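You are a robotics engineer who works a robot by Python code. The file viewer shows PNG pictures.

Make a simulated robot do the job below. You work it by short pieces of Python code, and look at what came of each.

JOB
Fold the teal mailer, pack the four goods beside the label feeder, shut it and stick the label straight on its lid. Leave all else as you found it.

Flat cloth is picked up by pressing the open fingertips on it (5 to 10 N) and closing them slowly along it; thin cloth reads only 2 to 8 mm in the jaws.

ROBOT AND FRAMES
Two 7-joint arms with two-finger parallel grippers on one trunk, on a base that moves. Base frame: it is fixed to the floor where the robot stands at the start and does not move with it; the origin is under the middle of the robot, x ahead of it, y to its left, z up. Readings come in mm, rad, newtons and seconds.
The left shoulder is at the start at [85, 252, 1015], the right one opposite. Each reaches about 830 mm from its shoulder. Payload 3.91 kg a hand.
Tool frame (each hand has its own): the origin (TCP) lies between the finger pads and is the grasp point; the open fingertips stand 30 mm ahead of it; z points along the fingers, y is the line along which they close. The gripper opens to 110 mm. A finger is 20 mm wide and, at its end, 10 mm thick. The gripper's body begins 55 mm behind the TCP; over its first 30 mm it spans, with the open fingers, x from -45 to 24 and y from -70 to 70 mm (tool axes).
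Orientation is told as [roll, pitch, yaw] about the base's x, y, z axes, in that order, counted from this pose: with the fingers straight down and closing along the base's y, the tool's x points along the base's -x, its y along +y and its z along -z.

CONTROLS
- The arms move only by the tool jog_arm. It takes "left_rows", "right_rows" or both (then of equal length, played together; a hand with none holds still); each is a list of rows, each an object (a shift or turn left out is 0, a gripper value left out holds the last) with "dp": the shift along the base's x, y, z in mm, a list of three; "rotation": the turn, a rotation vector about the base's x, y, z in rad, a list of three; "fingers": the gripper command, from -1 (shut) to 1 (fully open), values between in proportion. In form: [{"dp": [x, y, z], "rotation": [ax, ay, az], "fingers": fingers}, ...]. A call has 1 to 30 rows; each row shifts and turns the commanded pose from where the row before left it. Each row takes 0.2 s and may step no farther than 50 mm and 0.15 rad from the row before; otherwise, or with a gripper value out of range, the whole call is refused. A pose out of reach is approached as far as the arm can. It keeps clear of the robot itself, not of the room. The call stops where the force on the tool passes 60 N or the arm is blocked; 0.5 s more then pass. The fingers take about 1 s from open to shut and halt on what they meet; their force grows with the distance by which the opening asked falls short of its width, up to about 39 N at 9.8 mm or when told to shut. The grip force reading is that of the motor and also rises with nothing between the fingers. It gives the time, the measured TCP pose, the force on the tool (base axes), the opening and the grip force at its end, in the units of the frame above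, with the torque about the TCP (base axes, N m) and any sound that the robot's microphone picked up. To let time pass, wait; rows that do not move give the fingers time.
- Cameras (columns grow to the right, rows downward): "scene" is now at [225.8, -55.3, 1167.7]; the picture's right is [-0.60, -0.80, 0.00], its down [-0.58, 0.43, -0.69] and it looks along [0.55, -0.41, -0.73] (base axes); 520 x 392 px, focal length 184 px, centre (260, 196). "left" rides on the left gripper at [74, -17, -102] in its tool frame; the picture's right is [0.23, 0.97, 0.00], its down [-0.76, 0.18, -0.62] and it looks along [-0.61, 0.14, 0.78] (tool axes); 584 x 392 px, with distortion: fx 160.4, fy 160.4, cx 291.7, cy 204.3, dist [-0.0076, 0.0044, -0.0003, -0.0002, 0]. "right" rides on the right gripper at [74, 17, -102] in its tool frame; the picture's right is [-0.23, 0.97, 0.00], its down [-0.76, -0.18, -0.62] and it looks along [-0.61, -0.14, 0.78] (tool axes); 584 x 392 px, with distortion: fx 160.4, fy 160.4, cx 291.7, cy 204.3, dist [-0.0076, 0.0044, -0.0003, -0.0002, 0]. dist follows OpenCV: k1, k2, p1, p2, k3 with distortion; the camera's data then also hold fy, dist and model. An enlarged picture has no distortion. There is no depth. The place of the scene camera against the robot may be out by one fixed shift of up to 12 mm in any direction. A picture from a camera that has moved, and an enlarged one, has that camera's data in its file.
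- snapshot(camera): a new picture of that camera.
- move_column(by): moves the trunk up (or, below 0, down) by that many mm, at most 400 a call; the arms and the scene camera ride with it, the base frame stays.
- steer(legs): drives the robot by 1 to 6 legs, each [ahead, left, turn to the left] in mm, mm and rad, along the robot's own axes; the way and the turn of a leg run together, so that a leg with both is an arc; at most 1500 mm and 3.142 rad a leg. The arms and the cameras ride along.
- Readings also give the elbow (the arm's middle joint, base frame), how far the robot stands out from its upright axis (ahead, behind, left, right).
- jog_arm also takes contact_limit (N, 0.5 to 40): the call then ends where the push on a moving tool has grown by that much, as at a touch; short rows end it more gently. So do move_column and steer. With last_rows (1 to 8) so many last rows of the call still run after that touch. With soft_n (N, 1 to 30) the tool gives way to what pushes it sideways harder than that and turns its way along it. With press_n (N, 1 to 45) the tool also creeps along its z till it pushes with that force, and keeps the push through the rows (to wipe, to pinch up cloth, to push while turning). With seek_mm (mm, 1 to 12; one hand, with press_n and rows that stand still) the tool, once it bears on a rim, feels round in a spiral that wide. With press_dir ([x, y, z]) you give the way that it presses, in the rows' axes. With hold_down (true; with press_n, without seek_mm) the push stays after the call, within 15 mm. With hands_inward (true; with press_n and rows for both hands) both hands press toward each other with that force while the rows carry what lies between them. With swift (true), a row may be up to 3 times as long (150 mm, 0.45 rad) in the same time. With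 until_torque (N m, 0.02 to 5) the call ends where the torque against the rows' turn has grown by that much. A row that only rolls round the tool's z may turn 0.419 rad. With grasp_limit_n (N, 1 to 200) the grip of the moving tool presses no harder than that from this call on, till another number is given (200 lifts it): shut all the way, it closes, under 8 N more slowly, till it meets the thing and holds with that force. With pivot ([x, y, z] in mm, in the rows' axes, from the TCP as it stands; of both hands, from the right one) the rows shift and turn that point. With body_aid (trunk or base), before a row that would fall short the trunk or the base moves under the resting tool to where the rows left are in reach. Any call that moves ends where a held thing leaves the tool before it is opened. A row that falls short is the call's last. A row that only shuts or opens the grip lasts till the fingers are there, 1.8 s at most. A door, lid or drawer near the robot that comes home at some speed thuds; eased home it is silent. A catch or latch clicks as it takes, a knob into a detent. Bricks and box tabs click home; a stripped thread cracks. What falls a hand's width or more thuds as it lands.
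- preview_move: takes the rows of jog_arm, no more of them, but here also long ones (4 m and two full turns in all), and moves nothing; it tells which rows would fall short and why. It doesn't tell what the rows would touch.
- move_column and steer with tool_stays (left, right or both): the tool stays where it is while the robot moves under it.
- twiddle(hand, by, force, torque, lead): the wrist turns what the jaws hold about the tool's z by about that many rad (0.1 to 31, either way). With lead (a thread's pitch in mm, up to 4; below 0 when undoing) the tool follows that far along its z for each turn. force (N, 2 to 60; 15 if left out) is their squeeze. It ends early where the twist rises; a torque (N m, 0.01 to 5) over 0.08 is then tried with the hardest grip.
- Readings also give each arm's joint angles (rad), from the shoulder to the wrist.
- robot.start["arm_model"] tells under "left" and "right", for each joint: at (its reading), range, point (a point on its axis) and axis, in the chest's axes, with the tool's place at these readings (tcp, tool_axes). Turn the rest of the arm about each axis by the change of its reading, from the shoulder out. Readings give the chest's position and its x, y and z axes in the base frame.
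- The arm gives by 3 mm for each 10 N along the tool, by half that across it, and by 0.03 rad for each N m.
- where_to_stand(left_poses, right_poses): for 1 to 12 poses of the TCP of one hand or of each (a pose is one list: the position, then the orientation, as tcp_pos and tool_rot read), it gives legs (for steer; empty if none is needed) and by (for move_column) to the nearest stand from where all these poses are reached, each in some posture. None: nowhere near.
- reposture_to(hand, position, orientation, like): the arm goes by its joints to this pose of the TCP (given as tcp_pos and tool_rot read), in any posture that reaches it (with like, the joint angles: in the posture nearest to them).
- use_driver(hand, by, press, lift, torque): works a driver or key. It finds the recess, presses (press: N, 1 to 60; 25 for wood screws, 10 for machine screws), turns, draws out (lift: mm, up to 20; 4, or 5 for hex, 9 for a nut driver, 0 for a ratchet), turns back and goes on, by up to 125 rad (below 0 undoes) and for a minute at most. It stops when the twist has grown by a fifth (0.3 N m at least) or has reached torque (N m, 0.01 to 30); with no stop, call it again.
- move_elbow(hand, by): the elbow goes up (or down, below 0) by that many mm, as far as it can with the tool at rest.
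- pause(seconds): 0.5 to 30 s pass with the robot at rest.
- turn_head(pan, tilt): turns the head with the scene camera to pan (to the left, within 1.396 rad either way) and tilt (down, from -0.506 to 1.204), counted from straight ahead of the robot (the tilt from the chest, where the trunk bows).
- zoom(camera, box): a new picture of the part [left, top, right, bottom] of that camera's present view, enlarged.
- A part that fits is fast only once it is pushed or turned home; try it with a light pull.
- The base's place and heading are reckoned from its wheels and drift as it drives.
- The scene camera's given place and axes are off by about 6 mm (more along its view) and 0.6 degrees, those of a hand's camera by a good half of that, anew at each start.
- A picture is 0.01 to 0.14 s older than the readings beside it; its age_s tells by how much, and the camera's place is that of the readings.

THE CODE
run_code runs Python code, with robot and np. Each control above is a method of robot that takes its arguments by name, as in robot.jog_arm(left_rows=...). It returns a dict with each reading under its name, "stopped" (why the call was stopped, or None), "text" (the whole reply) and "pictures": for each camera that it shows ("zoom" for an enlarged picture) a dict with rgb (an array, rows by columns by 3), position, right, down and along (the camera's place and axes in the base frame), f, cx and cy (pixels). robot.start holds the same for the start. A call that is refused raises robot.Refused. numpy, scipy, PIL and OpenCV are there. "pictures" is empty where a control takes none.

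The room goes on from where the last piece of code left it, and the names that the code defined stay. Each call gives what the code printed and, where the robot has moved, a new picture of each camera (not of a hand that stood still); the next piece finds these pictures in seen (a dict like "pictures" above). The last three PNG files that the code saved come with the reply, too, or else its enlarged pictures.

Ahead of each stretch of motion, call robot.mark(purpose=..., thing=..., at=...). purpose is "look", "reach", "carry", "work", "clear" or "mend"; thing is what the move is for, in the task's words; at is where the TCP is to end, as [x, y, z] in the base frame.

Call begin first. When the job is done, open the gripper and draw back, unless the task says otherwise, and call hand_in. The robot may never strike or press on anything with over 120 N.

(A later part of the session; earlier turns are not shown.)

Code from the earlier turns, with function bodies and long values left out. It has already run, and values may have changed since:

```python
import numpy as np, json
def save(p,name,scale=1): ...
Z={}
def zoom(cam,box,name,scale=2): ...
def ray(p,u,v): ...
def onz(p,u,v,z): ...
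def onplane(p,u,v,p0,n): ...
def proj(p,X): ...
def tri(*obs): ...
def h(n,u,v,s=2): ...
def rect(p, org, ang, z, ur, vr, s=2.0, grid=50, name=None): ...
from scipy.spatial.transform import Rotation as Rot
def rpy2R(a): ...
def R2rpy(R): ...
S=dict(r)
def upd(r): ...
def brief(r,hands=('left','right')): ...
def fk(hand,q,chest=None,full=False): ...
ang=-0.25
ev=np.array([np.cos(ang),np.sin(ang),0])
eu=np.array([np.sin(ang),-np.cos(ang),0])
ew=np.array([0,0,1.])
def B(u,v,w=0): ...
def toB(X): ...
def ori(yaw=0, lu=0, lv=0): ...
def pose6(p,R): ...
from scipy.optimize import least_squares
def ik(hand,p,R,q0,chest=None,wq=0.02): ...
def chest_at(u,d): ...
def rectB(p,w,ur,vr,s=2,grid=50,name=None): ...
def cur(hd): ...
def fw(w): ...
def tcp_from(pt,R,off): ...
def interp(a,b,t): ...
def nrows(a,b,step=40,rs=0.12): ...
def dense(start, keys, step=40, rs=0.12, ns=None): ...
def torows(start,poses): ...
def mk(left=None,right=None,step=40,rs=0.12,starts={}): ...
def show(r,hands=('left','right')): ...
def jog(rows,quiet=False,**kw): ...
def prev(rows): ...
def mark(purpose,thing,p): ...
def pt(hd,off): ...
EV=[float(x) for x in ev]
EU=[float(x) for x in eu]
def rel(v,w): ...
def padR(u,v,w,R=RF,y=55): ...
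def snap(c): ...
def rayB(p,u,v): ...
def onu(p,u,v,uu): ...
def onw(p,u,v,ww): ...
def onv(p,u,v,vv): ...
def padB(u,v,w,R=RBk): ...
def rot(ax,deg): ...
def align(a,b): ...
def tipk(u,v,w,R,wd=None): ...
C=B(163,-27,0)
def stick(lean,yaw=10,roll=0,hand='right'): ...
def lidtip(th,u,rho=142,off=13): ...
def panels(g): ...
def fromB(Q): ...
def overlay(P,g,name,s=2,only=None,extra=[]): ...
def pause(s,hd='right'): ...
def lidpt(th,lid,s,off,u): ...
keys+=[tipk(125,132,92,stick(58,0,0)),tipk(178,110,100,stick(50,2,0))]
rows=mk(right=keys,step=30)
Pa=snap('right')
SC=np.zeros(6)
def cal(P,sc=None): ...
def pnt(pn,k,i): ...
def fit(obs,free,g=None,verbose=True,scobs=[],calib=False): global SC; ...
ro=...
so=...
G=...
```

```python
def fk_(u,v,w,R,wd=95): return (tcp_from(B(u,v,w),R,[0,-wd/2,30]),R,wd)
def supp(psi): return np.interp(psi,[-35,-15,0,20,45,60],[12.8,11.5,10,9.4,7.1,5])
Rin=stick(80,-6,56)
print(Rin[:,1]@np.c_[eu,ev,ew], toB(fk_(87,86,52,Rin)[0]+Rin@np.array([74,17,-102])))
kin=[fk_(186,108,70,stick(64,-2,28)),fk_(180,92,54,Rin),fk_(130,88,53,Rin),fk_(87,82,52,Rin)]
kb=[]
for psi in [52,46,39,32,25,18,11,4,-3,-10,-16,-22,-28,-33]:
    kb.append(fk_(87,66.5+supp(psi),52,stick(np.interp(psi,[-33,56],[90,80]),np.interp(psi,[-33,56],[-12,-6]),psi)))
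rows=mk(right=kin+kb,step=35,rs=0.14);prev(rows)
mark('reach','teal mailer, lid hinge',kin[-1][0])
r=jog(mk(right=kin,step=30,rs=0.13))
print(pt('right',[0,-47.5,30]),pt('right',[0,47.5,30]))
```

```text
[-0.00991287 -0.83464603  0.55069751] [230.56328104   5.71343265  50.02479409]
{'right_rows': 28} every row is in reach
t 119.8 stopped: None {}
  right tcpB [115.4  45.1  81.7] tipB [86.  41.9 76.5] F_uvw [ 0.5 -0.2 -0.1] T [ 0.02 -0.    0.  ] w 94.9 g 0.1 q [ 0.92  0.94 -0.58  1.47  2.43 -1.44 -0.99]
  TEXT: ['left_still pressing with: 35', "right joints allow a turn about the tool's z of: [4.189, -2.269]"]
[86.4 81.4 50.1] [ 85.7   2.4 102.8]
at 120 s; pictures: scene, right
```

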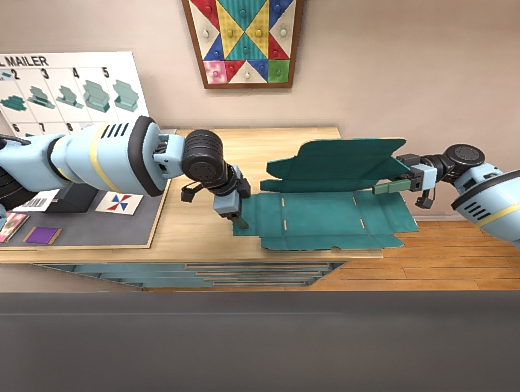

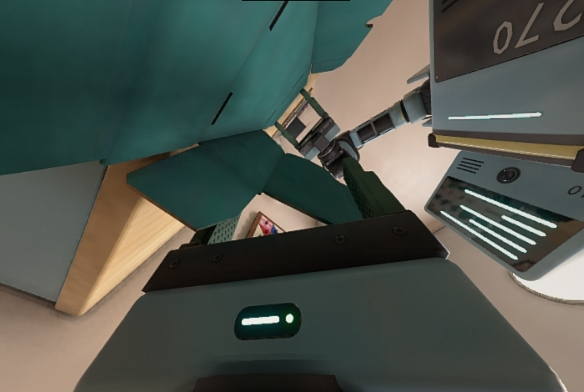

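```python
mark('work','teal mailer, bend the lid back',kb[-1][0])
r=jog(mk(right=kb,step=30,rs=0.14),contact_limit=20)
print(pt('right',[0,-47.5,30]),pt('right',[0,47.5,30]))
zoom('scene',[225,70,435,270],'a')
```

```text
t 123.7 stopped: None {}
  right tcpB [112.9 115.1  93.7] tipB [ 83.5 109.2  93.6] F_uvw [3.3 8.2 1. ] T [ 0.59  0.04 -0.22] w 94.6 g 0.0 q [ 1.26  0.74 -0.85  0.97  2.59 -1.69  0.41]
  TEXT: ['left_still pressing with: 35', "right joints allow a turn about the tool's z of: [2.618, -3.665]"]
[88.6 84.4 53.4] [ 78.4 133.9 133.8]
at 124 s; pictures: scene, right, a.png
```

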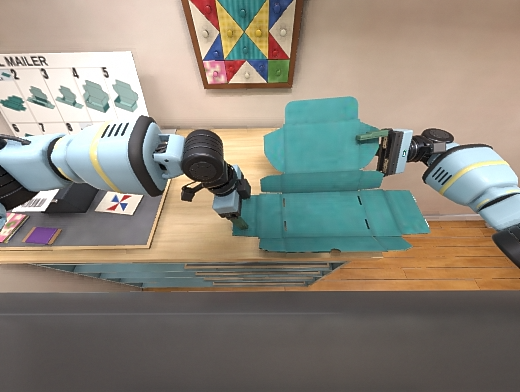

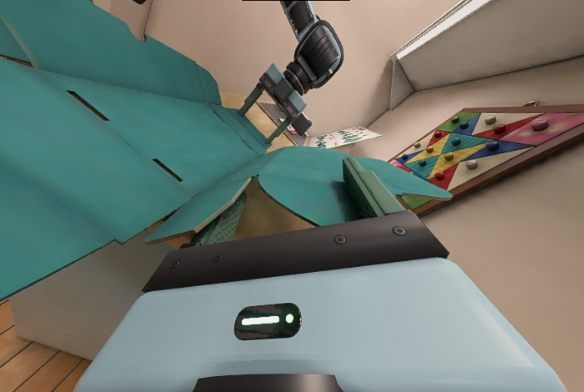

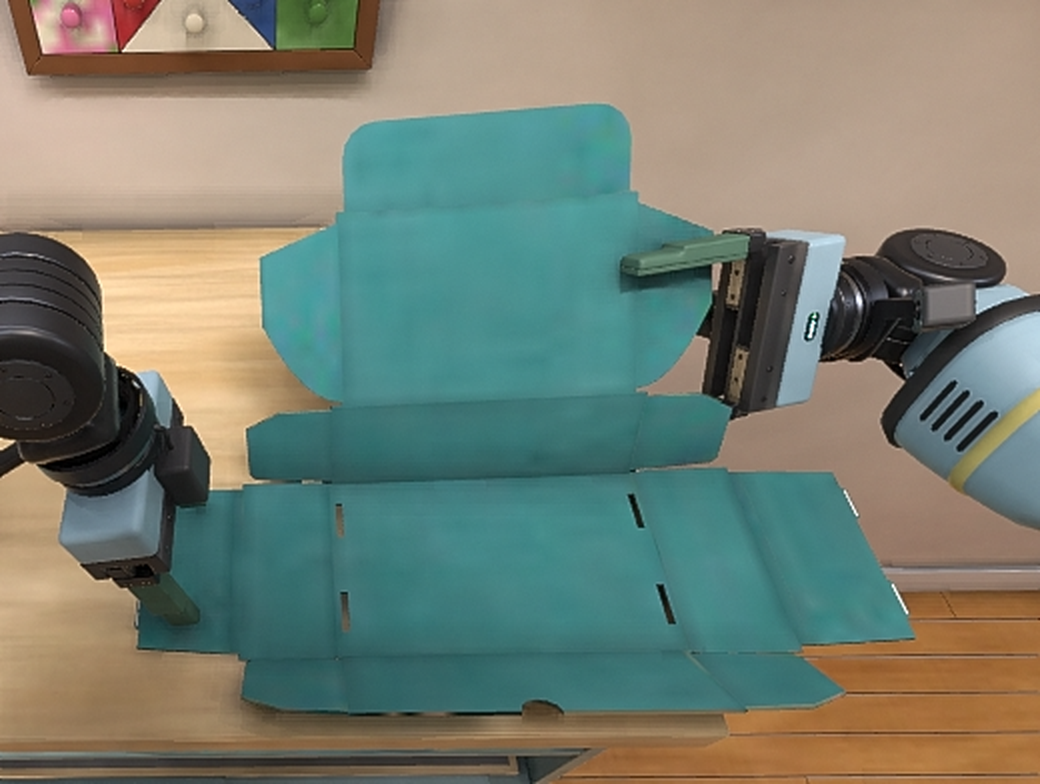

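```python
keys=[fk_(88,85,51,stick(88,-11,-22)),fk_(89,86,50,stick(86,-10,-10)),fk_(91,87,50,stick(84,-9,2)),fk_(100,89,50,stick(82,-8,12)),fk_(140,95,54,stick(79,-7,14)),fk_(186,96,62,stick(72,-4,12))]
rows=mk(right=keys,step=30,rs=0.14)
mark('clear','teal mailer, lid',keys[-1][0])
r=jog(rows)
zoom('scene',[225,70,435,270],'a')
Pa=snap('right');save(Pa,'b.png',2)
```

```text
t 126.6 stopped: None {}
  right tcpB [199.4  85.9 117.8] tipB [171.   83.7 108.3] F_uvw [-0.4 -0.3 -0.2] T [ 0.02 -0.05 -0.01] w 94.8 g 0.0 q [ 1.17  1.   -0.67  1.22  2.38 -1.62 -0.2 ]
  TEXT: ['left_still pressing with: 35', "right joints allow a turn about the tool's z of: [3.491, -2.967]"]
at 127 s; pictures: scene, right, a.png, b.png
```

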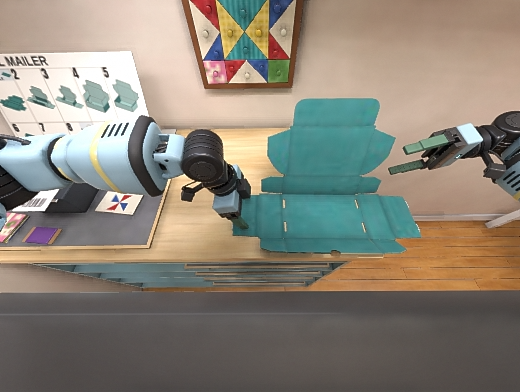

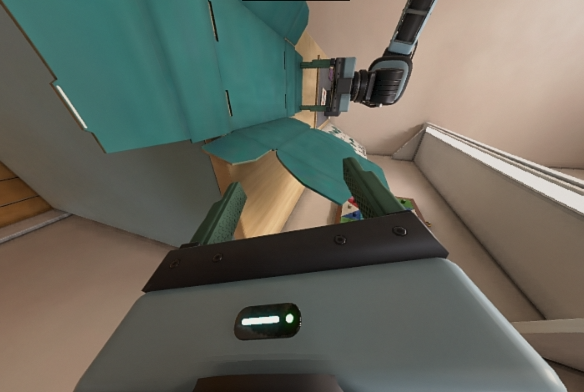

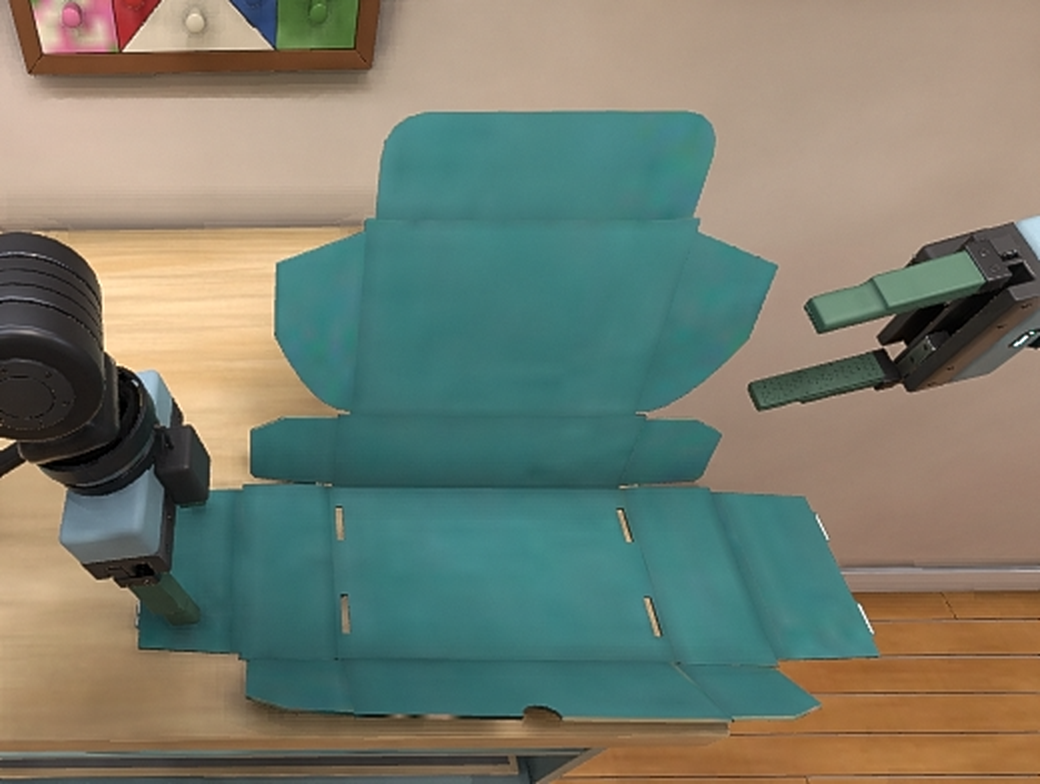

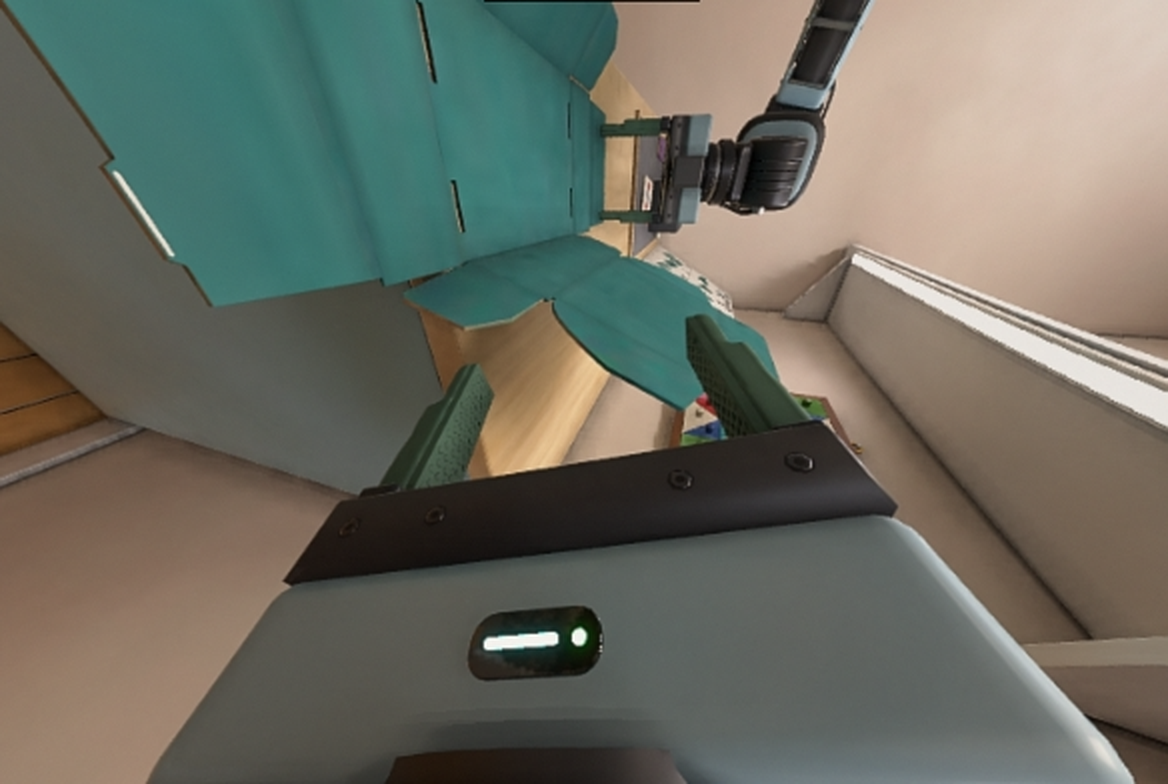

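```python
Z['Pa']=Pa
ro=[(*h('Pa',214,305),'inR',2),(*h('Pa',385,285),'outR',2),(*h('Pa',610,370),'dR',3),(*h('Pa',685,407),'dR',4),(*h('Pa',465,326),'eBR',3),(*h('Pa',543,300),'back',2),(*h('Pa',458,206),'slotRB','c'),(*h('Pa',427,42),'slotRF','c')]
so=[(*h('a',*xy),k,i) for xy,k,i in [((879,657),'inR',3),((806,497),'inR',2),((776,665),'outR',3),((708,488),'outR',2),((139,648),'inL',3),((239,658),'outL',3),((243,485),'outL',2),((339,524),'slotLB','c'),((345,614),'slotLF','c'),((625,525),'slotRB','c'),((653,616),'slotRF','c'),((365,219),'lid',3),((700,219),'lid',2),((778,266),'dR',4),((746,336),'dR',3),((276,264),'dL',4),((275,335),'dL',3),((250,430),'eBL',3),((722,436),'eBR',3),((821,706),'eFR',3),((246,697),'eFL',3)]]
G=fit(ro,['u0','v0','yaw','back','lid','dR','dL','front','AR','eBR','eBL'],dict(G,back=80,lid=-5),scobs=so,calib=True)
overlay(Pa,G,'a2.png');overlay(cal(Z['a']),G,'b.png')
```

```text
SC [ 1.5629e+00 -5.3140e-01 -5.3106e+00  2.0600e-02  3.5000e-03 -1.0000e-04]
{'u0': -2.1, 'v0': -9.6, 'yaw': -1.3, 'back': 69.8, 'lid': -1.0, 'dR': 2.3, 'dL': 1.2, 'front': 41.3, 'AR': 0.2, 'eBR': -3.2, 'eBL': -5.2} res [2.2 0.4 1.3 3.6 1.4 4.1 0.5 0.9 1.2 0.6 1.  0.3 2.2 1.2 0.6 0.8 0.2 1.7
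 2.1 2.5 0.5 2.2 0.7 1.3 1.2 0.3 1.7 0.3 0.7 0.4 2.1]
at 127 s; pictures: a2.png, b.png
```

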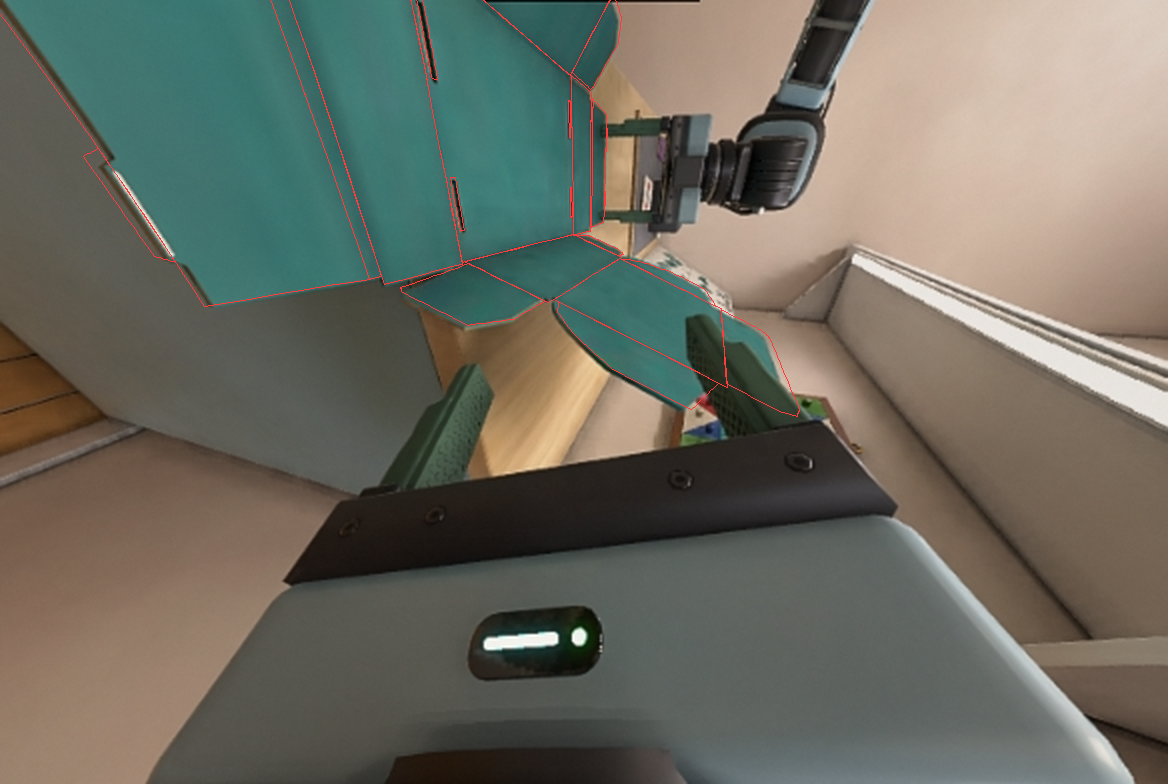

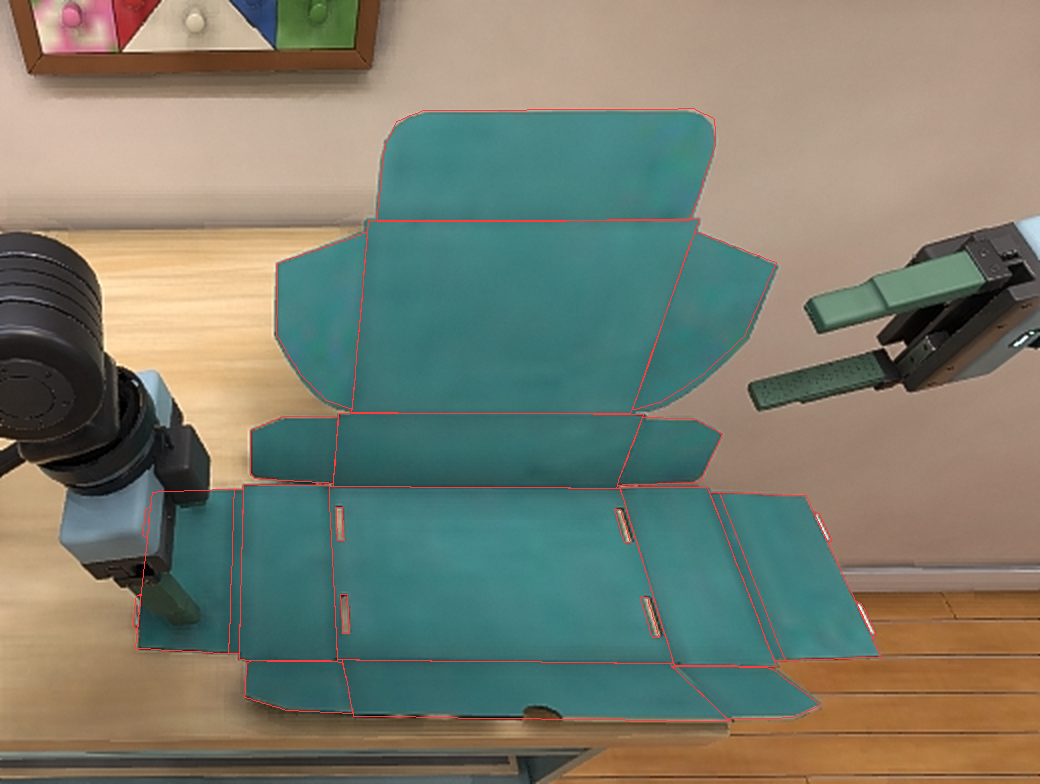

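```python
def reframe():
    global C,ang,eu,ev,G,EV,EU
    C=B(G['u0'],G['v0'],0); ang+=np.radians(G['yaw'])
    ev=np.array([np.cos(ang),np.sin(ang),0]); eu=np.array([np.sin(ang),-np.cos(ang),0])
    G=dict(G,u0=0,v0=0,yaw=0)
reframe()
def earpt(phi,s,t,r=47,m=None):
    # s: +1 right, -1 left; t: +1 back, -1 front
    a=np.radians(phi); m=m or 9.5*(abs(np.sin(a))+abs(np.cos(a)))
    return s*(104.5+r*np.cos(a)+m*np.sin(a)), t*(67-r*np.sin(a)+m*np.cos(a))
def earkeys(phis,s,t,leans,r=47,lv=0):
    ks=[]
    for phi in phis:
        ln=np.interp(phi,*leans); u,v=earpt(phi,s,t,r)
        ks.append(tipk(u,v,6+9*np.sin(np.radians(ln)),ori(0,s*ln,lv),0))
    return ks
kin=[tipk(176,104,60,stick(56,-1,5),0),tipk(162,104,22,ori(0,42),0),tipk(154,98,12,ori(0,40),0)]
LB=([0,60,120,160],[40,36,18,14])
ko=earkeys([-8,5,20,35,50,65,80,95,110,124,137,149,160],1,1,LB)
rows=mk(right=kin+ko,step=30);prev(rows)
mark('reach','teal mailer, right back ear',kin[-1][0])
r=jog(mk(right=kin,step=30))
mark('work','teal mailer, fold the right back ear in',ko[-1][0])
r=jog(mk(right=ko,step=30))
zoom('scene',[225,70,435,270],'a')
Pa=snap('right');save(Pa,'b.png',2)
```

```text
{'right_rows': 20} every row is in reach
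t 128.3 stopped: None {}
  right tcpB [176.   98.8  33.5] tipB [156.6  98.9  10.6] F_uvw [6.  2.1 4.2] T [-0.11  0.12  0.  ] w 0.3 g 29.9 q [ 1.22  1.07 -0.88  1.52  1.9  -1.32  0.25]
  TEXT: ['left_still pressing with: 35', "right joints allow a turn about the tool's z of: [2.793, -3.316]"]
t 131.4 stopped: None {}
  right tcpB [67.1 36.2 34.2] tipB [59.9 36.2  5.1] F_uvw [0.8 0.  0.6] T [-0.02 -0.04  0.02] w 0.3 g 30.3 q [ 1.34  0.94 -1.06  2.    1.36 -1.49  0.97]
  TEXT: ['left_still pressing with: 35', "right joints allow a turn about the tool's z of: [2.094, -3.84]"]
at 131 s; pictures: scene, right, a.png, b.png
```

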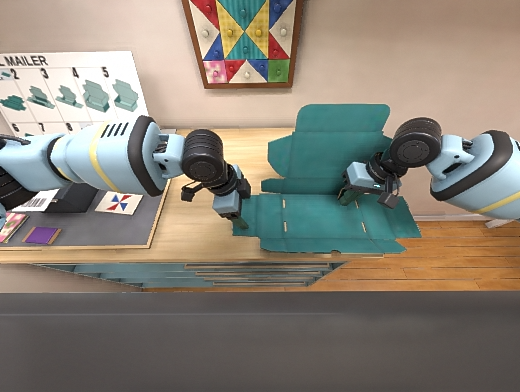

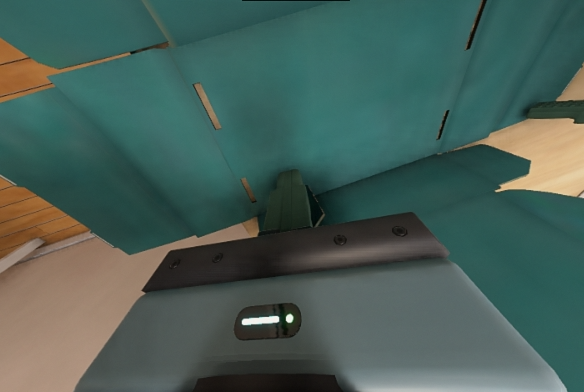

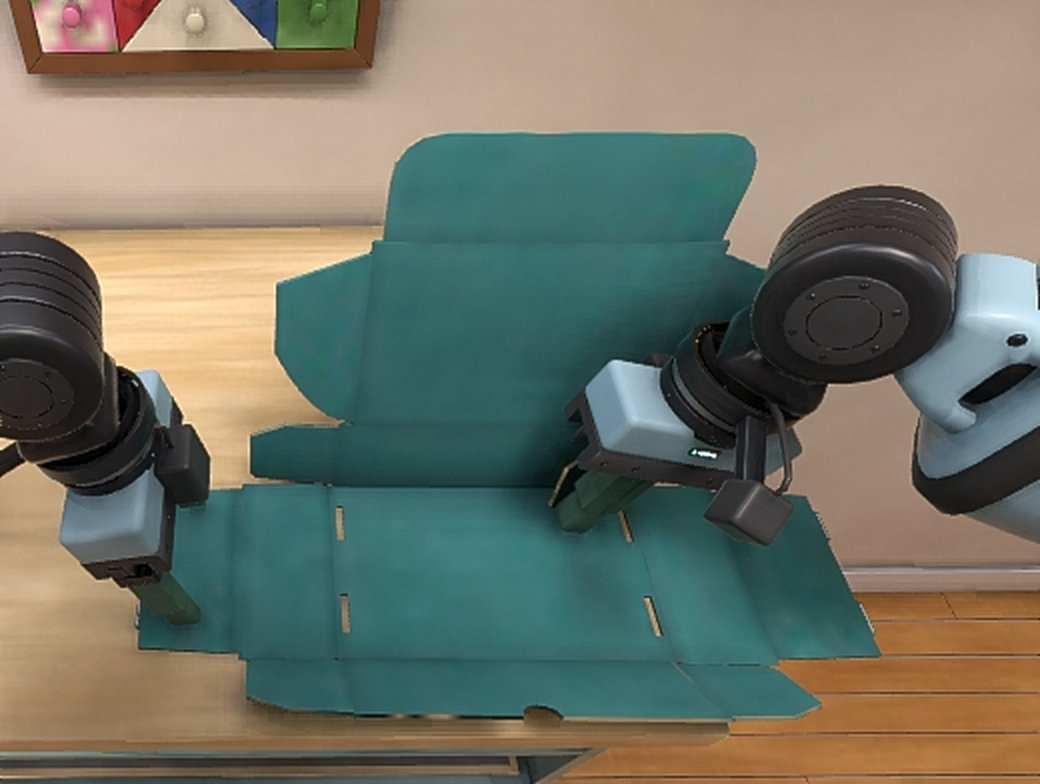

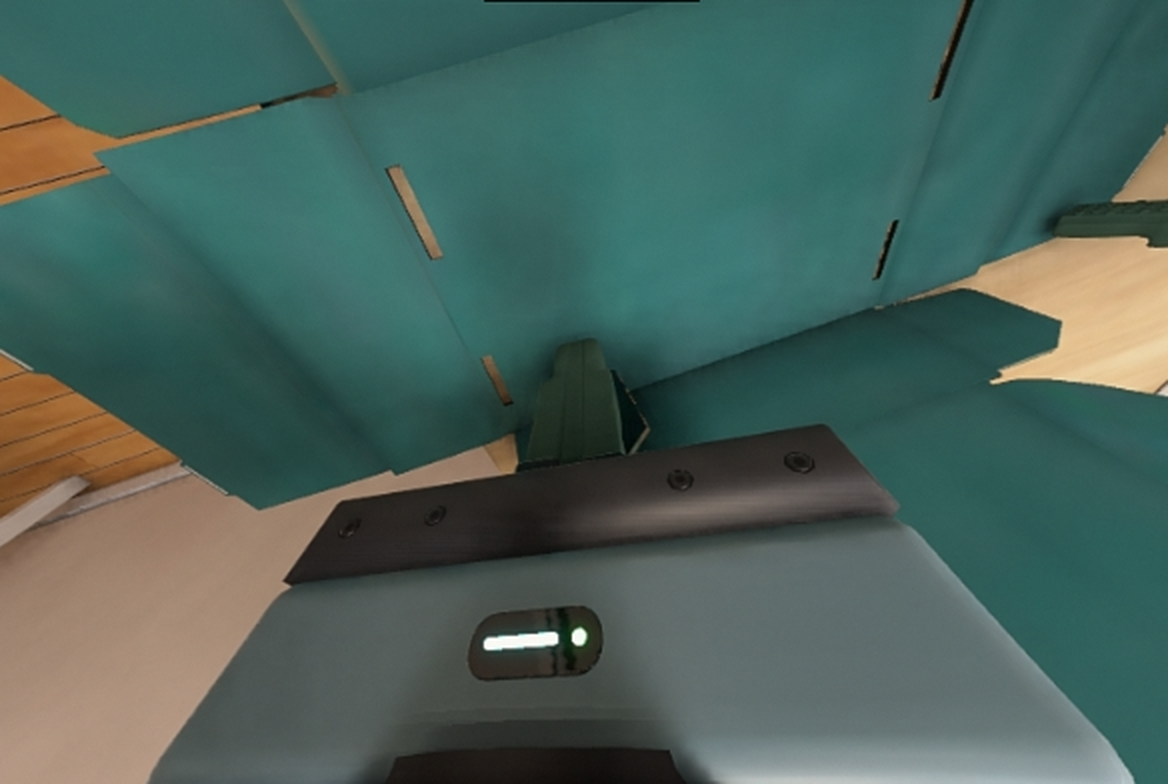

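```python
Z['Pa']=Pa
g=fit([(*h('Pa',650,428),'eBR',3),(*h('Pa',614,371),'eBR',2),(*h('Pa',1061,321),'eBL',3),(*h('Pa',1000,375),'back',3),(*h('Pa',414,212),'slotRF','c'),(*h('Pa',497,380),'slotRB','c'),(*h('Pa',887,250),'slotLB','c'),(*h('Pa',93,154),'outR',3)],['u0','v0','yaw','back','eBR','eBL'],dict(G,eBR=150))
RFw=ori(0,20,-12)
def fwk(th,u=-35,rho=50):
    t=np.radians(th); return (tcp_from(B(u,-67-rho*np.cos(t)-2*np.sin(t),1+rho*np.sin(t)-2*np.cos(t)),RFw,[-10,0,30]),RFw,0)
kb=[]
for phi,w in [(140,12),(120,17),(100,26),(82,42),(70,66)]:
    u,v=earpt(phi,1,1); kb.append(tipk(u,v,w,ori(0,18,-2),0))
kb+=[tipk(95,-50,80,ori(0,19,-6),0),tipk(20,-122,70,RFw,0),tipk(-28,-142,46,RFw,0),tipk(-35,-138,24,RFw,0),fwk(25)]
kf=[fwk(t) for t in (36,48,60,72,84,96,108,119,129)]
rows=mk(right=kb+kf,step=35);prev(rows)
```

```text
{'u0': 1.0, 'v0': -0.4, 'yaw': 0.5, 'back': 81.3, 'eBR': 157.6, 'eBL': -6.3} res [0.9 0.7 1.4 0.9 0.8 0.5 1.8 1.1]
{'right_rows': 25} right hand would fall short: row 10, 11, 12, 13, 14 (row 10: joint 4 at its end (1 is at the shoulder); short by 22.0 mm and 0.017 rad; another posture of the arm reaches the last pose; with body_aid the robot looks for a place from which the rows are in reach)
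at 131 s; pictures: scene
```

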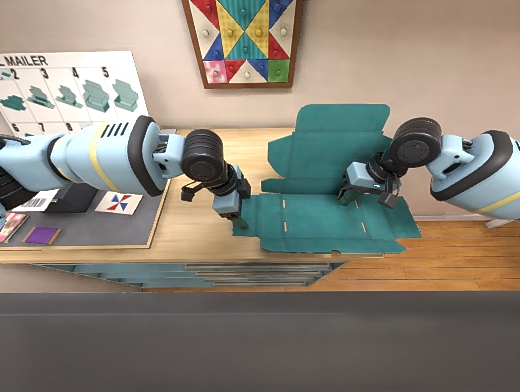

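```python
RFw=ori(0,12,-2)
def fwk2(v,w,u=-45): return (tcp_from(B(u,v,w),RFw,[-10,0,30]),RFw,0)
kb=[]
for phi,w in [(140,12),(120,17),(100,26),(82,42),(70,66)]:
    u,v=earpt(phi,1,1); kb.append(tipk(u,v,w,ori(0,15,0),0))
kb+=[tipk(85,-45,76,ori(0,13,0),0),tipk(5,-110,68,RFw,0),fwk2(-124,52,-38),fwk2(-123,30)]
kf=[]
for th in (42,52,63,74,85):
    t=np.radians(th); kf.append(fwk2(-67-63.7*np.cos(t),1+63.7*np.sin(t)-15))
for th in (97,109,120,130):
    t=np.radians(th); kf.append(fwk2(-67-50*np.cos(t)-2*np.sin(t),1+50*np.sin(t)-2*np.cos(t)))
rows=mk(right=kb+kf,step=35);prev(rows)
```

```text
{'right_rows': 23} right hand would fall short: row 11, 12, 13 (row 11: joint 4 at its end (1 is at the shoulder); short by 31.0 mm and 0.017 rad; another posture of the arm reaches the last pose; with body_aid the robot looks for a place from which the rows are in reach)
at 131 s; pictures: scene
```

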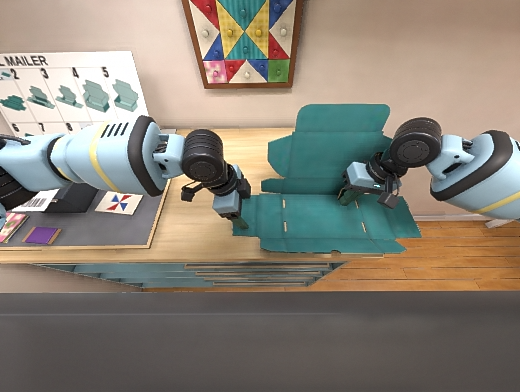

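```python
q0=S['right_joint angles']
_,_,pts,_=fk('right',q0,None,True);print('shoulder',toB(pts[1]).round(),'wrist',toB(pts[5]).round(),np.linalg.norm(pts[5]-pts[1]))
q=list(q0);q[3]=2.5;_,_,pts2,_=fk('right',q,None,True);print('min',np.linalg.norm(pts2[5]-pts2[1]))
sh=pts[1]
for nm,k in [('a',kb[-3]),('b',kb[-2]),('c',kb[-1]),('d',kf[0])]:
    wr=k[0]-190*k[1][:,2];print(nm,toB(wr).round(),np.linalg.norm(wr-sh).round())
```

```text
shoulder [  99. -348.  314.] wrist [113.  37. 221.] 396.85607892895115
min 259.84789301158753
a [  51. -118.  283.] 238.0
b [   8. -142.  267.] 231.0
c [   1. -141.  245.] 240.0
d [   1. -132.  243.] 248.0
at 131 s; pictures: none, as the robot has not moved
```

```python
RFw=ori(0,3,2)
def fwk2(v,w,u=-72): return (tcp_from(B(u,v,w),RFw,[-10,0,30]),RFw,0)
kb=[]
for phi,w in [(140,12),(120,17),(100,26),(82,42),(70,66)]:
    u,v=earpt(phi,1,1); kb.append(tipk(u,v,w,ori(0,14,0),0))
kb+=[tipk(70,-22,78,ori(0,10,1),0),tipk(-40,-90,68,RFw,0),fwk2(-123,52,-68),fwk2(-123,30)]
kf=[]
for th in (42,52,63,74,85):
    t=np.radians(th); kf.append(fwk2(-67-63.7*np.cos(t),1+63.7*np.sin(t)-15))
for th in (97,109,120,130):
    t=np.radians(th); kf.append(fwk2(-67-50*np.cos(t)-2*np.sin(t),1+50*np.sin(t)-2*np.cos(t)))
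rows=mk(right=kb+kf,step=35);prev(rows)
pv=robot.preview_move(**rows)['text']
if 'every row' in pv:
    mark('reach','teal mailer, front wall',kb[-1][0])
    r=jog(mk(right=kb,step=35))
    mark('work','teal mailer, crease the front wall',fwk2(-24,27)[0])
    r=jog(mk(right=kf,step=35))
    kf2=[]
    for th in (137,143,148,152,156):
        t=np.radians(th); kf2.append(fwk2(-67-50*np.cos(t)-2*np.sin(t),1+50*np.sin(t)-2*np.cos(t)))
    r=jog(mk(right=kf2,step=35),contact_limit=20); print(pt('right',[-10,0,30]))
    zoom('scene',[225,70,435,270],'a')
    Pa=snap('right');save(Pa,'b.png',2)
```

```text
{'right_rows': 24} every row is in reach
t 134.9 stopped: None {}
  right tcpB [ -69.9 -130.1   61.4] tipB [ -71.5 -131.2   31.5] F_uvw [0.2 1.  0.1] T [0.01 0.03 0.01] w 0.3 g 30.0 q [ 1.56  0.54 -1.42  2.42  1.29 -1.73  1.85]
  TEXT: ['left_still pressing with: 35', "right joints allow a turn about the tool's z of: [1.222, -4.887]"]
t 137.1 stopped: None {}
  right tcpB [-69.2 -46.2  71.9] tipB [-70.8 -47.3  42. ] F_uvw [ 0.2 -3.3  2.6] T [-0.08  0.02  0.02] w 0.3 g 30.2 q [ 1.62  0.56 -1.35  2.17  1.36 -1.71  1.58]
  TEXT: ['left_still pressing with: 35', "right joints allow a turn about the tool's z of: [1.396, -4.538]"]
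t 139.0 stopped: stopped in row 5 (right hand): the force on the tool changed by as much as was asked; the commanded pose now lies on the row's line, as far along as the tool got {}
  right tcpB [-70.4 -35.2  63.2] tipB [-72.1 -36.3  33.3] F_uvw [-0.8 -4.8  3.9] T [-0.12  0.06  0.01] w 0.3 g 30.9 q [ 1.61  0.55 -1.35  2.13  1.34 -1.69  1.54]
  TEXT: ['left_still pressing with: 35', "right joints allow a turn about the tool's z of: [1.571, -4.538]", "stopped in row 5 (right hand): the force on the tool changed by as much as was asked; the commanded pose now lies on the row's line, as far along as the tool got"]
[-72.2 -26.3  32.9]
at 139 s; pictures: scene, right, a.png, b.png
```

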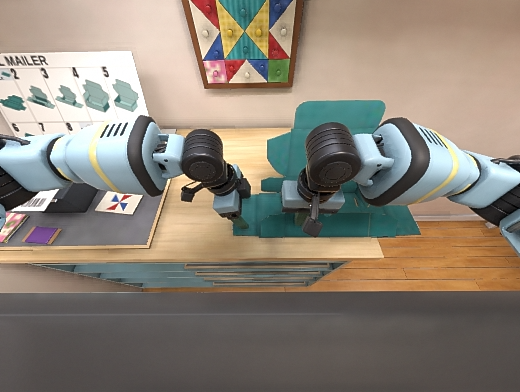

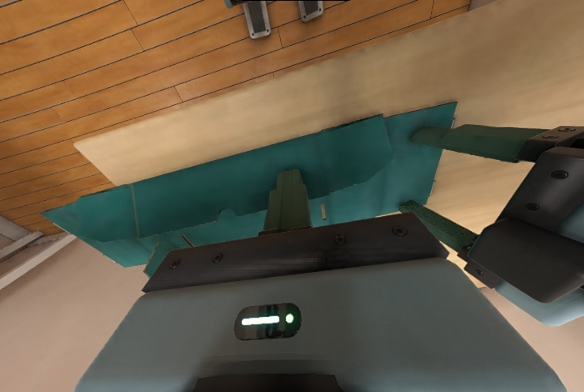

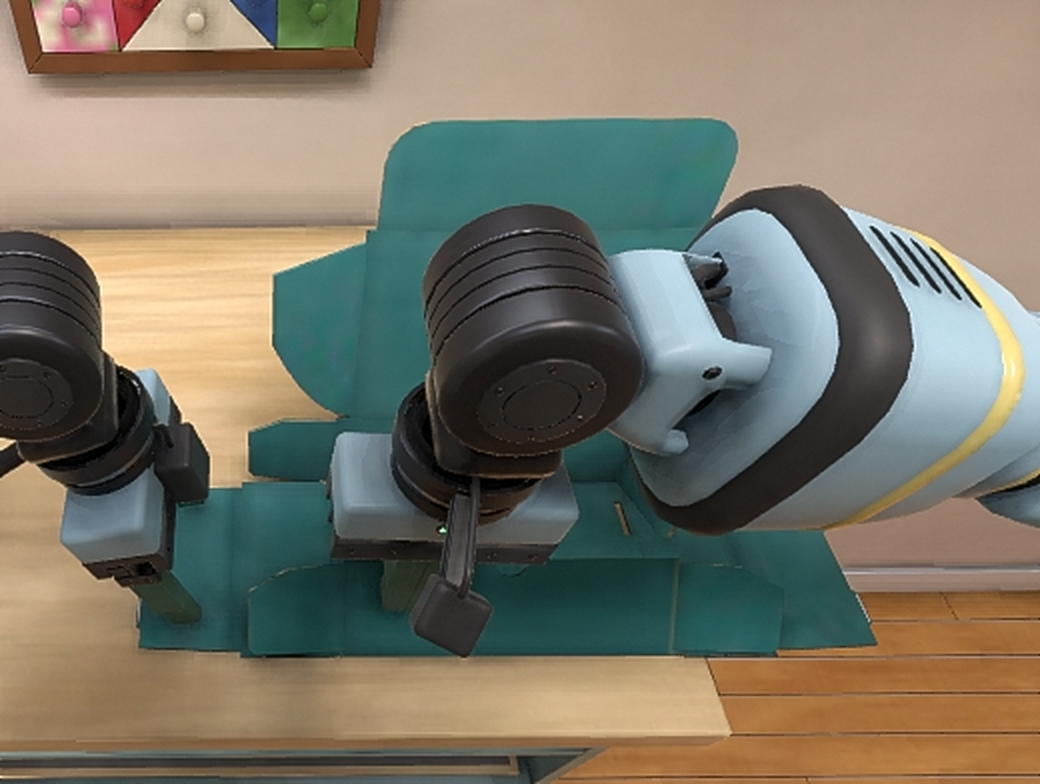

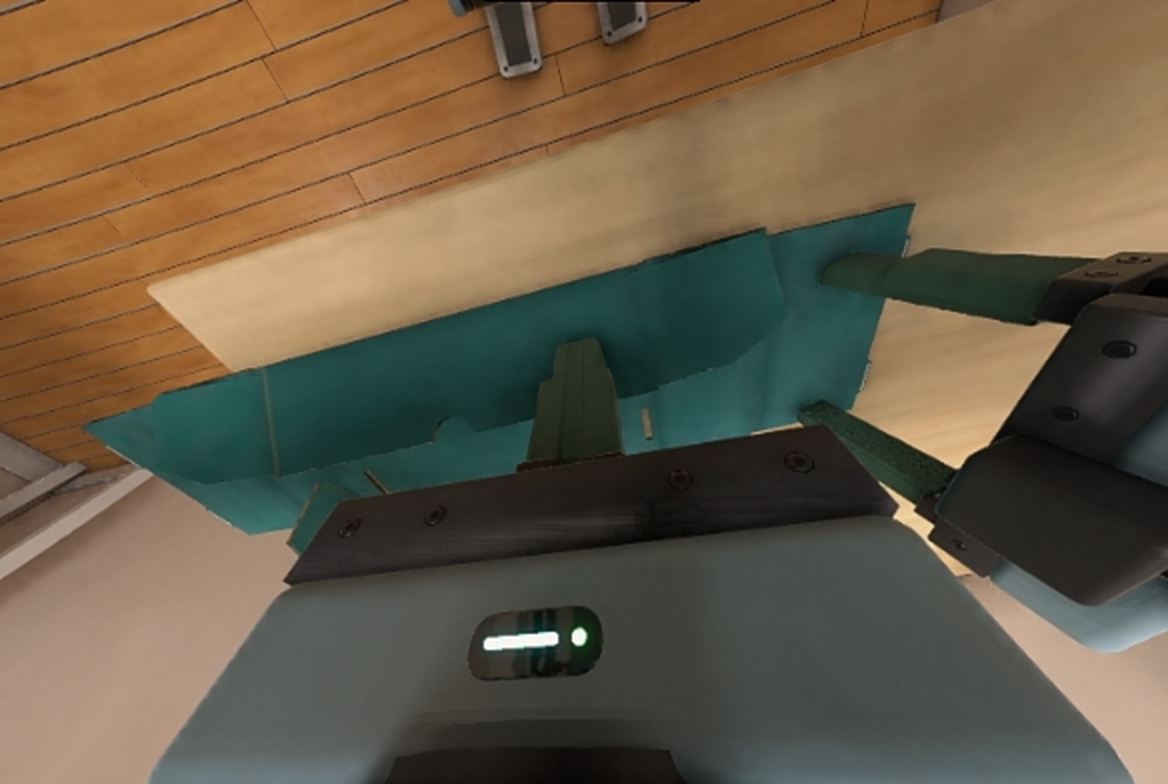

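```python
kb=[]
for th in (132,118,104,90):
    t=np.radians(th); kb.append(fwk2(-67-50*np.cos(t)-2*np.sin(t),1+50*np.sin(t)-2*np.cos(t)))
kb+=[fwk2(-88,44,-62),tipk(20,-101,26,ori(0,5,4),0),tipk(110,-100,12,ori(0,10,3),0),tipk(148,-96,9,ori(0,13,1),0)]
ko=earkeys([-5,8,22,36,50,65,80,95,110,124,137,149,160],1,-1,([0,90,160],[14,17,14]))
rows=mk(right=kb+ko,step=38);prev(rows)
if 'every row' in robot.preview_move(right_rows=rows['right_rows'][:30])['text']:
    mark('reach','teal mailer, right front ear',kb[-1][0])
    r=jog(mk(right=kb,step=38))
    Pb=snap('right')
    mark('work','teal mailer, fold the right front ear in',ko[-1][0])
    r=jog(mk(right=ko,step=30))
    zoom('scene',[225,70,435,270],'a')
    Pa=snap('right');save(Pa,'b.png',2);save(Pb,'c.png',2)
```

```text
{'right_rows': 26} every row is in reach
t 142.0 stopped: None {}
  right tcpB [155.4 -97.1  35.5] tipB [148.8 -97.4   6.2] F_uvw [ 0.6 -0.  -1.1] T [-0.01  0.02  0.02] w 0.3 g 30.8 q [ 1.36  1.48 -1.28  2.41  1.42 -1.21  0.93]
  TEXT: ['left_still pressing with: 35', "right joints allow a turn about the tool's z of: [1.92, -3.84]"]
t 145.0 stopped: None {}
  right tcpB [ 72.1 -37.4  37.8] tipB [ 64.9 -37.5   8.7] F_uvw [0.4 1.1 0.6] T [-0.03 -0.06 -0.02] w 0.3 g 30.1 q [ 1.46  1.13 -1.29  2.28  1.38 -1.34  1.13]
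  TEXT: ['left_still pressing with: 35', "right joints allow a turn about the tool's z of: [1.92, -4.014]"]
at 145 s; pictures: scene, right, a.png, b.png, c.png
```

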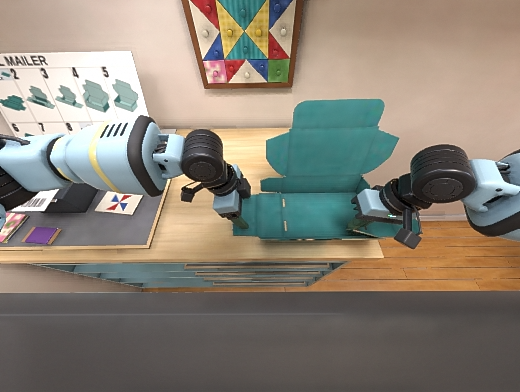

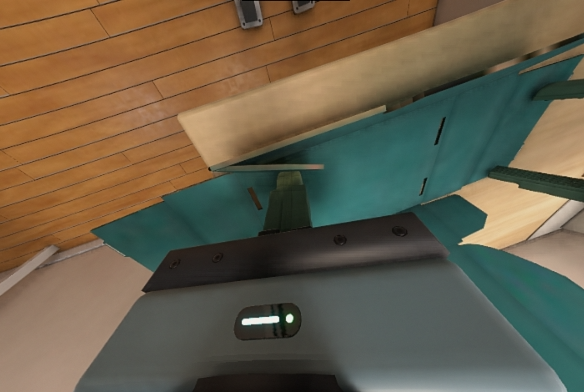

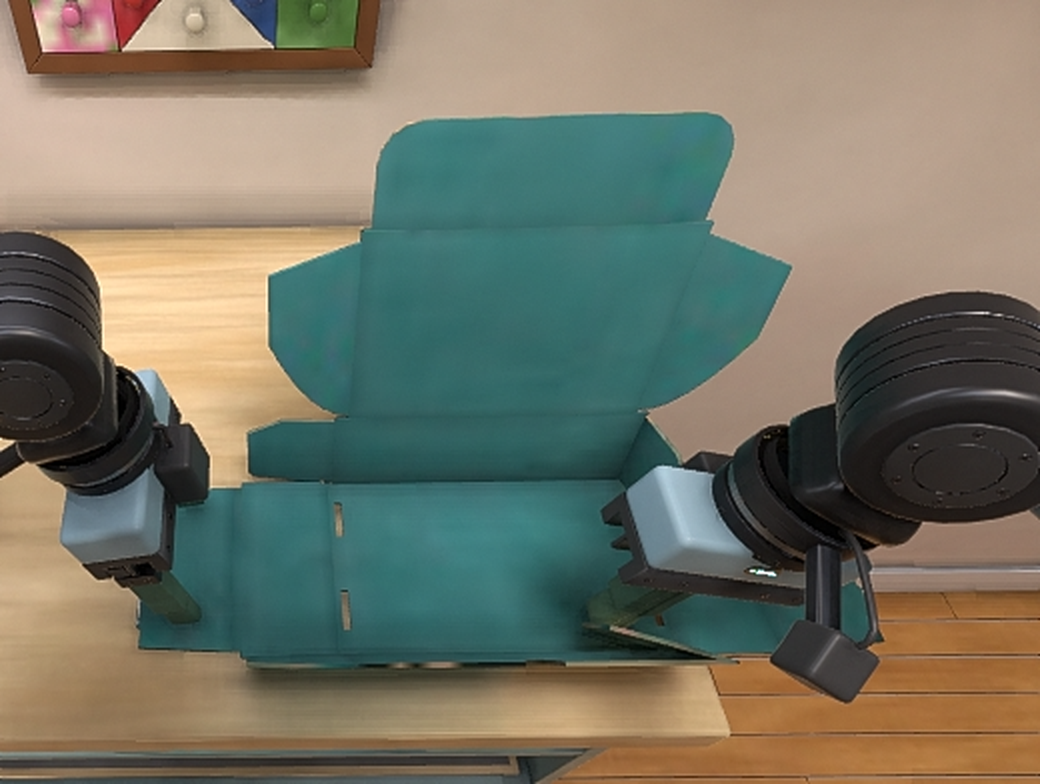

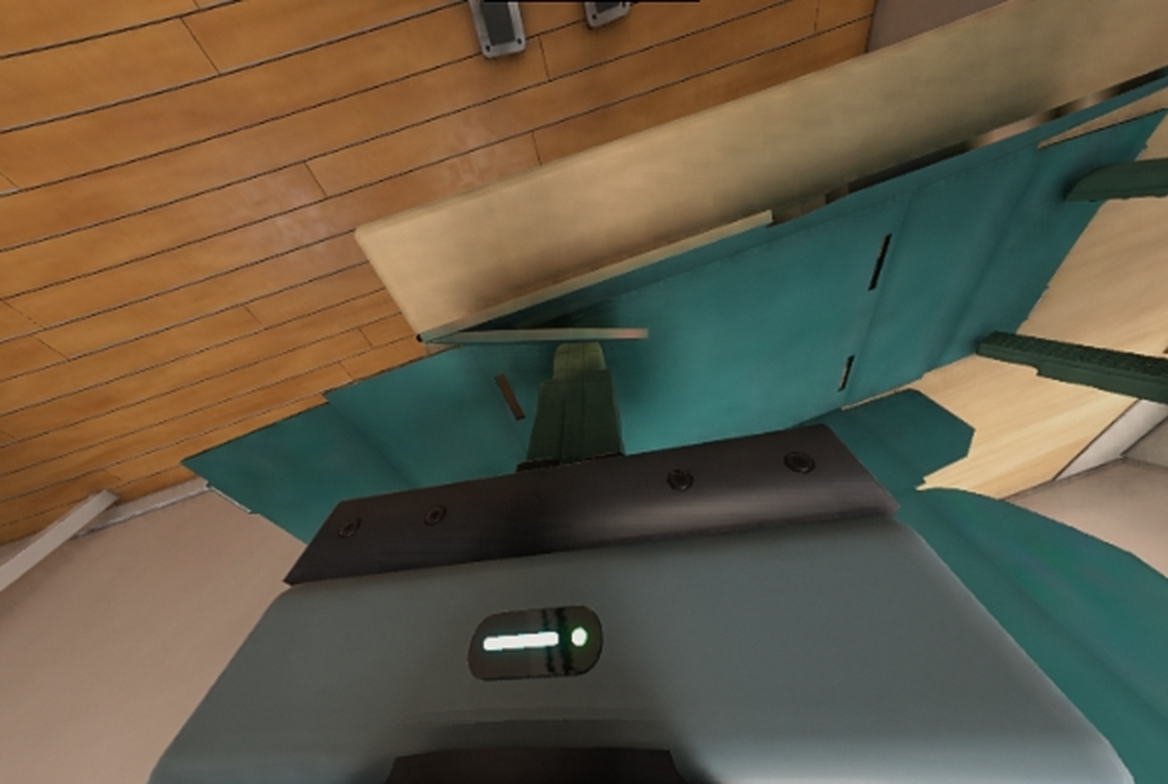

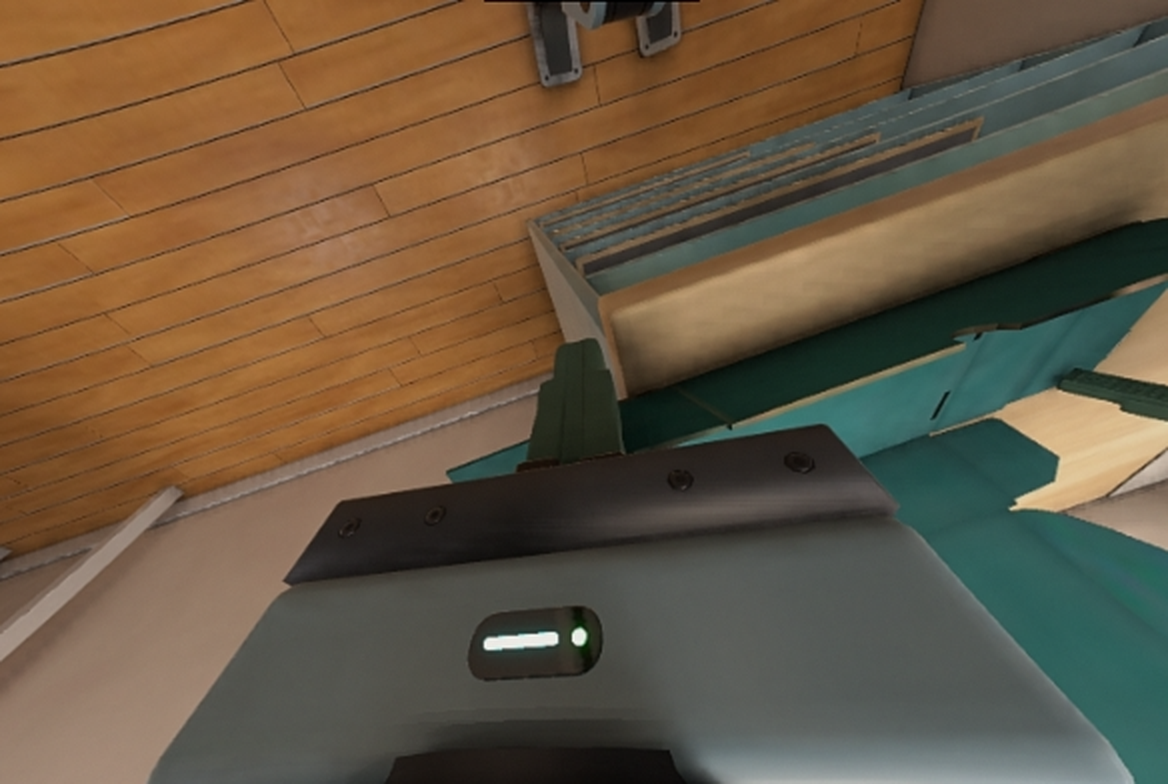

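```python
RHR=ori(0,12,0)
kb=[]
for phi,rr in [(146,50),(132,56),(120,65),(112,76)]:
    u,v=earpt(phi,1,-1,rr); kb.append(tipk(u,v,9,ori(0,13,0),0))
kb+=[tipk(62,10,9,RHR,0),tipk(50,2,8,RHR,0)]
print([toB(k[0]+30*k[1][:,2]).round() for k in kb])
```

```text
[array([ 70., -28.,   9.]), array([ 77., -16.,   9.]), array([83., -4.,  9.]), array([87.,  8.,  9.]), array([62., 10.,  9.]), array([50.,  2.,  8.])]
at 145 s; pictures: none, as the robot has not moved
```

```python
kb=[tipk(69,-28,9,ori(0,13,0),0),tipk(73,-16,9,RHR,0),tipk(73,-5,9,RHR,0),tipk(67,5,9,RHR,0),tipk(50,4,8,RHR,0)]
mark('reach','teal mailer, floor panel',kb[-1][0])
r=jog(mk(right=kb,step=20))
p,R=cur('right')
mark('work','teal mailer, hold the floor panel down',p-ew*4)
r=jog(mk(right=[(p-ew*12,R)],step=2.5),contact_limit=4)
r=jog({'right_rows':[{}]*3},press_n=25,press_dir=[0,0,-1],hold_down=True)
zoom('scene',[225,70,435,270],'a')
Pa=snap('right');save(Pa,'b.png',2)
```

```text
t 146.4 stopped: None {}
  right tcpB [55.9  2.9 37.1] tipB [49.7  2.9  7.7] F_uvw [-0.   0.1  0.6] T [0.01 0.   0.02] w 0.3 g 30.2 q [ 1.49  0.99 -1.28  2.13  1.37 -1.41  1.11]
  TEXT: ['left_still pressing with: 35', "right joints allow a turn about the tool's z of: [1.92, -4.014]"]
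t 147.8 stopped: stopped in row 4 (right hand): the force on the tool changed by as much as was asked; the commanded pose now lies on the row's line, as far along as the tool got {}
  right tcpB [56.2  3.9 33.4] tipB [50.   3.9  4.1] F_uvw [ 0.3  0.5 -0.2] T [ 0.05 -0.02 -0.02] w 0.3 g 30.5 q [ 1.51  1.   -1.31  2.13  1.37 -1.39  1.11]
  TEXT: ['left_still pressing with: 35', "right joints allow a turn about the tool's z of: [1.92, -4.014]", "stopped in row 4 (right hand): the force on the tool changed by as much as was asked; the commanded pose now lies on the row's line, as far along as the tool got"]
t 148.6 stopped: None {}
  right tcpB [55.3  2.6 32.3] tipB [48.9  2.9  3. ] F_uvw [ 2.3 -2.9 23.3] T [-0.09 -0.04  0.04] w 0.3 g 30.5 q [ 1.5   1.   -1.3   2.13  1.36 -1.39  1.11]
  TEXT: ['left_mean force: [-0.51, 0.49, 34.61]', 'left_still pressing with: 35', 'right_mean force: [-1.43, -0.84, 15.14]', 'right_still pressing with: 25', "right joints allow a turn about the tool's z of: [1.92, -4.014]"]
at 149 s; pictures: scene, right, a.png, b.png
```

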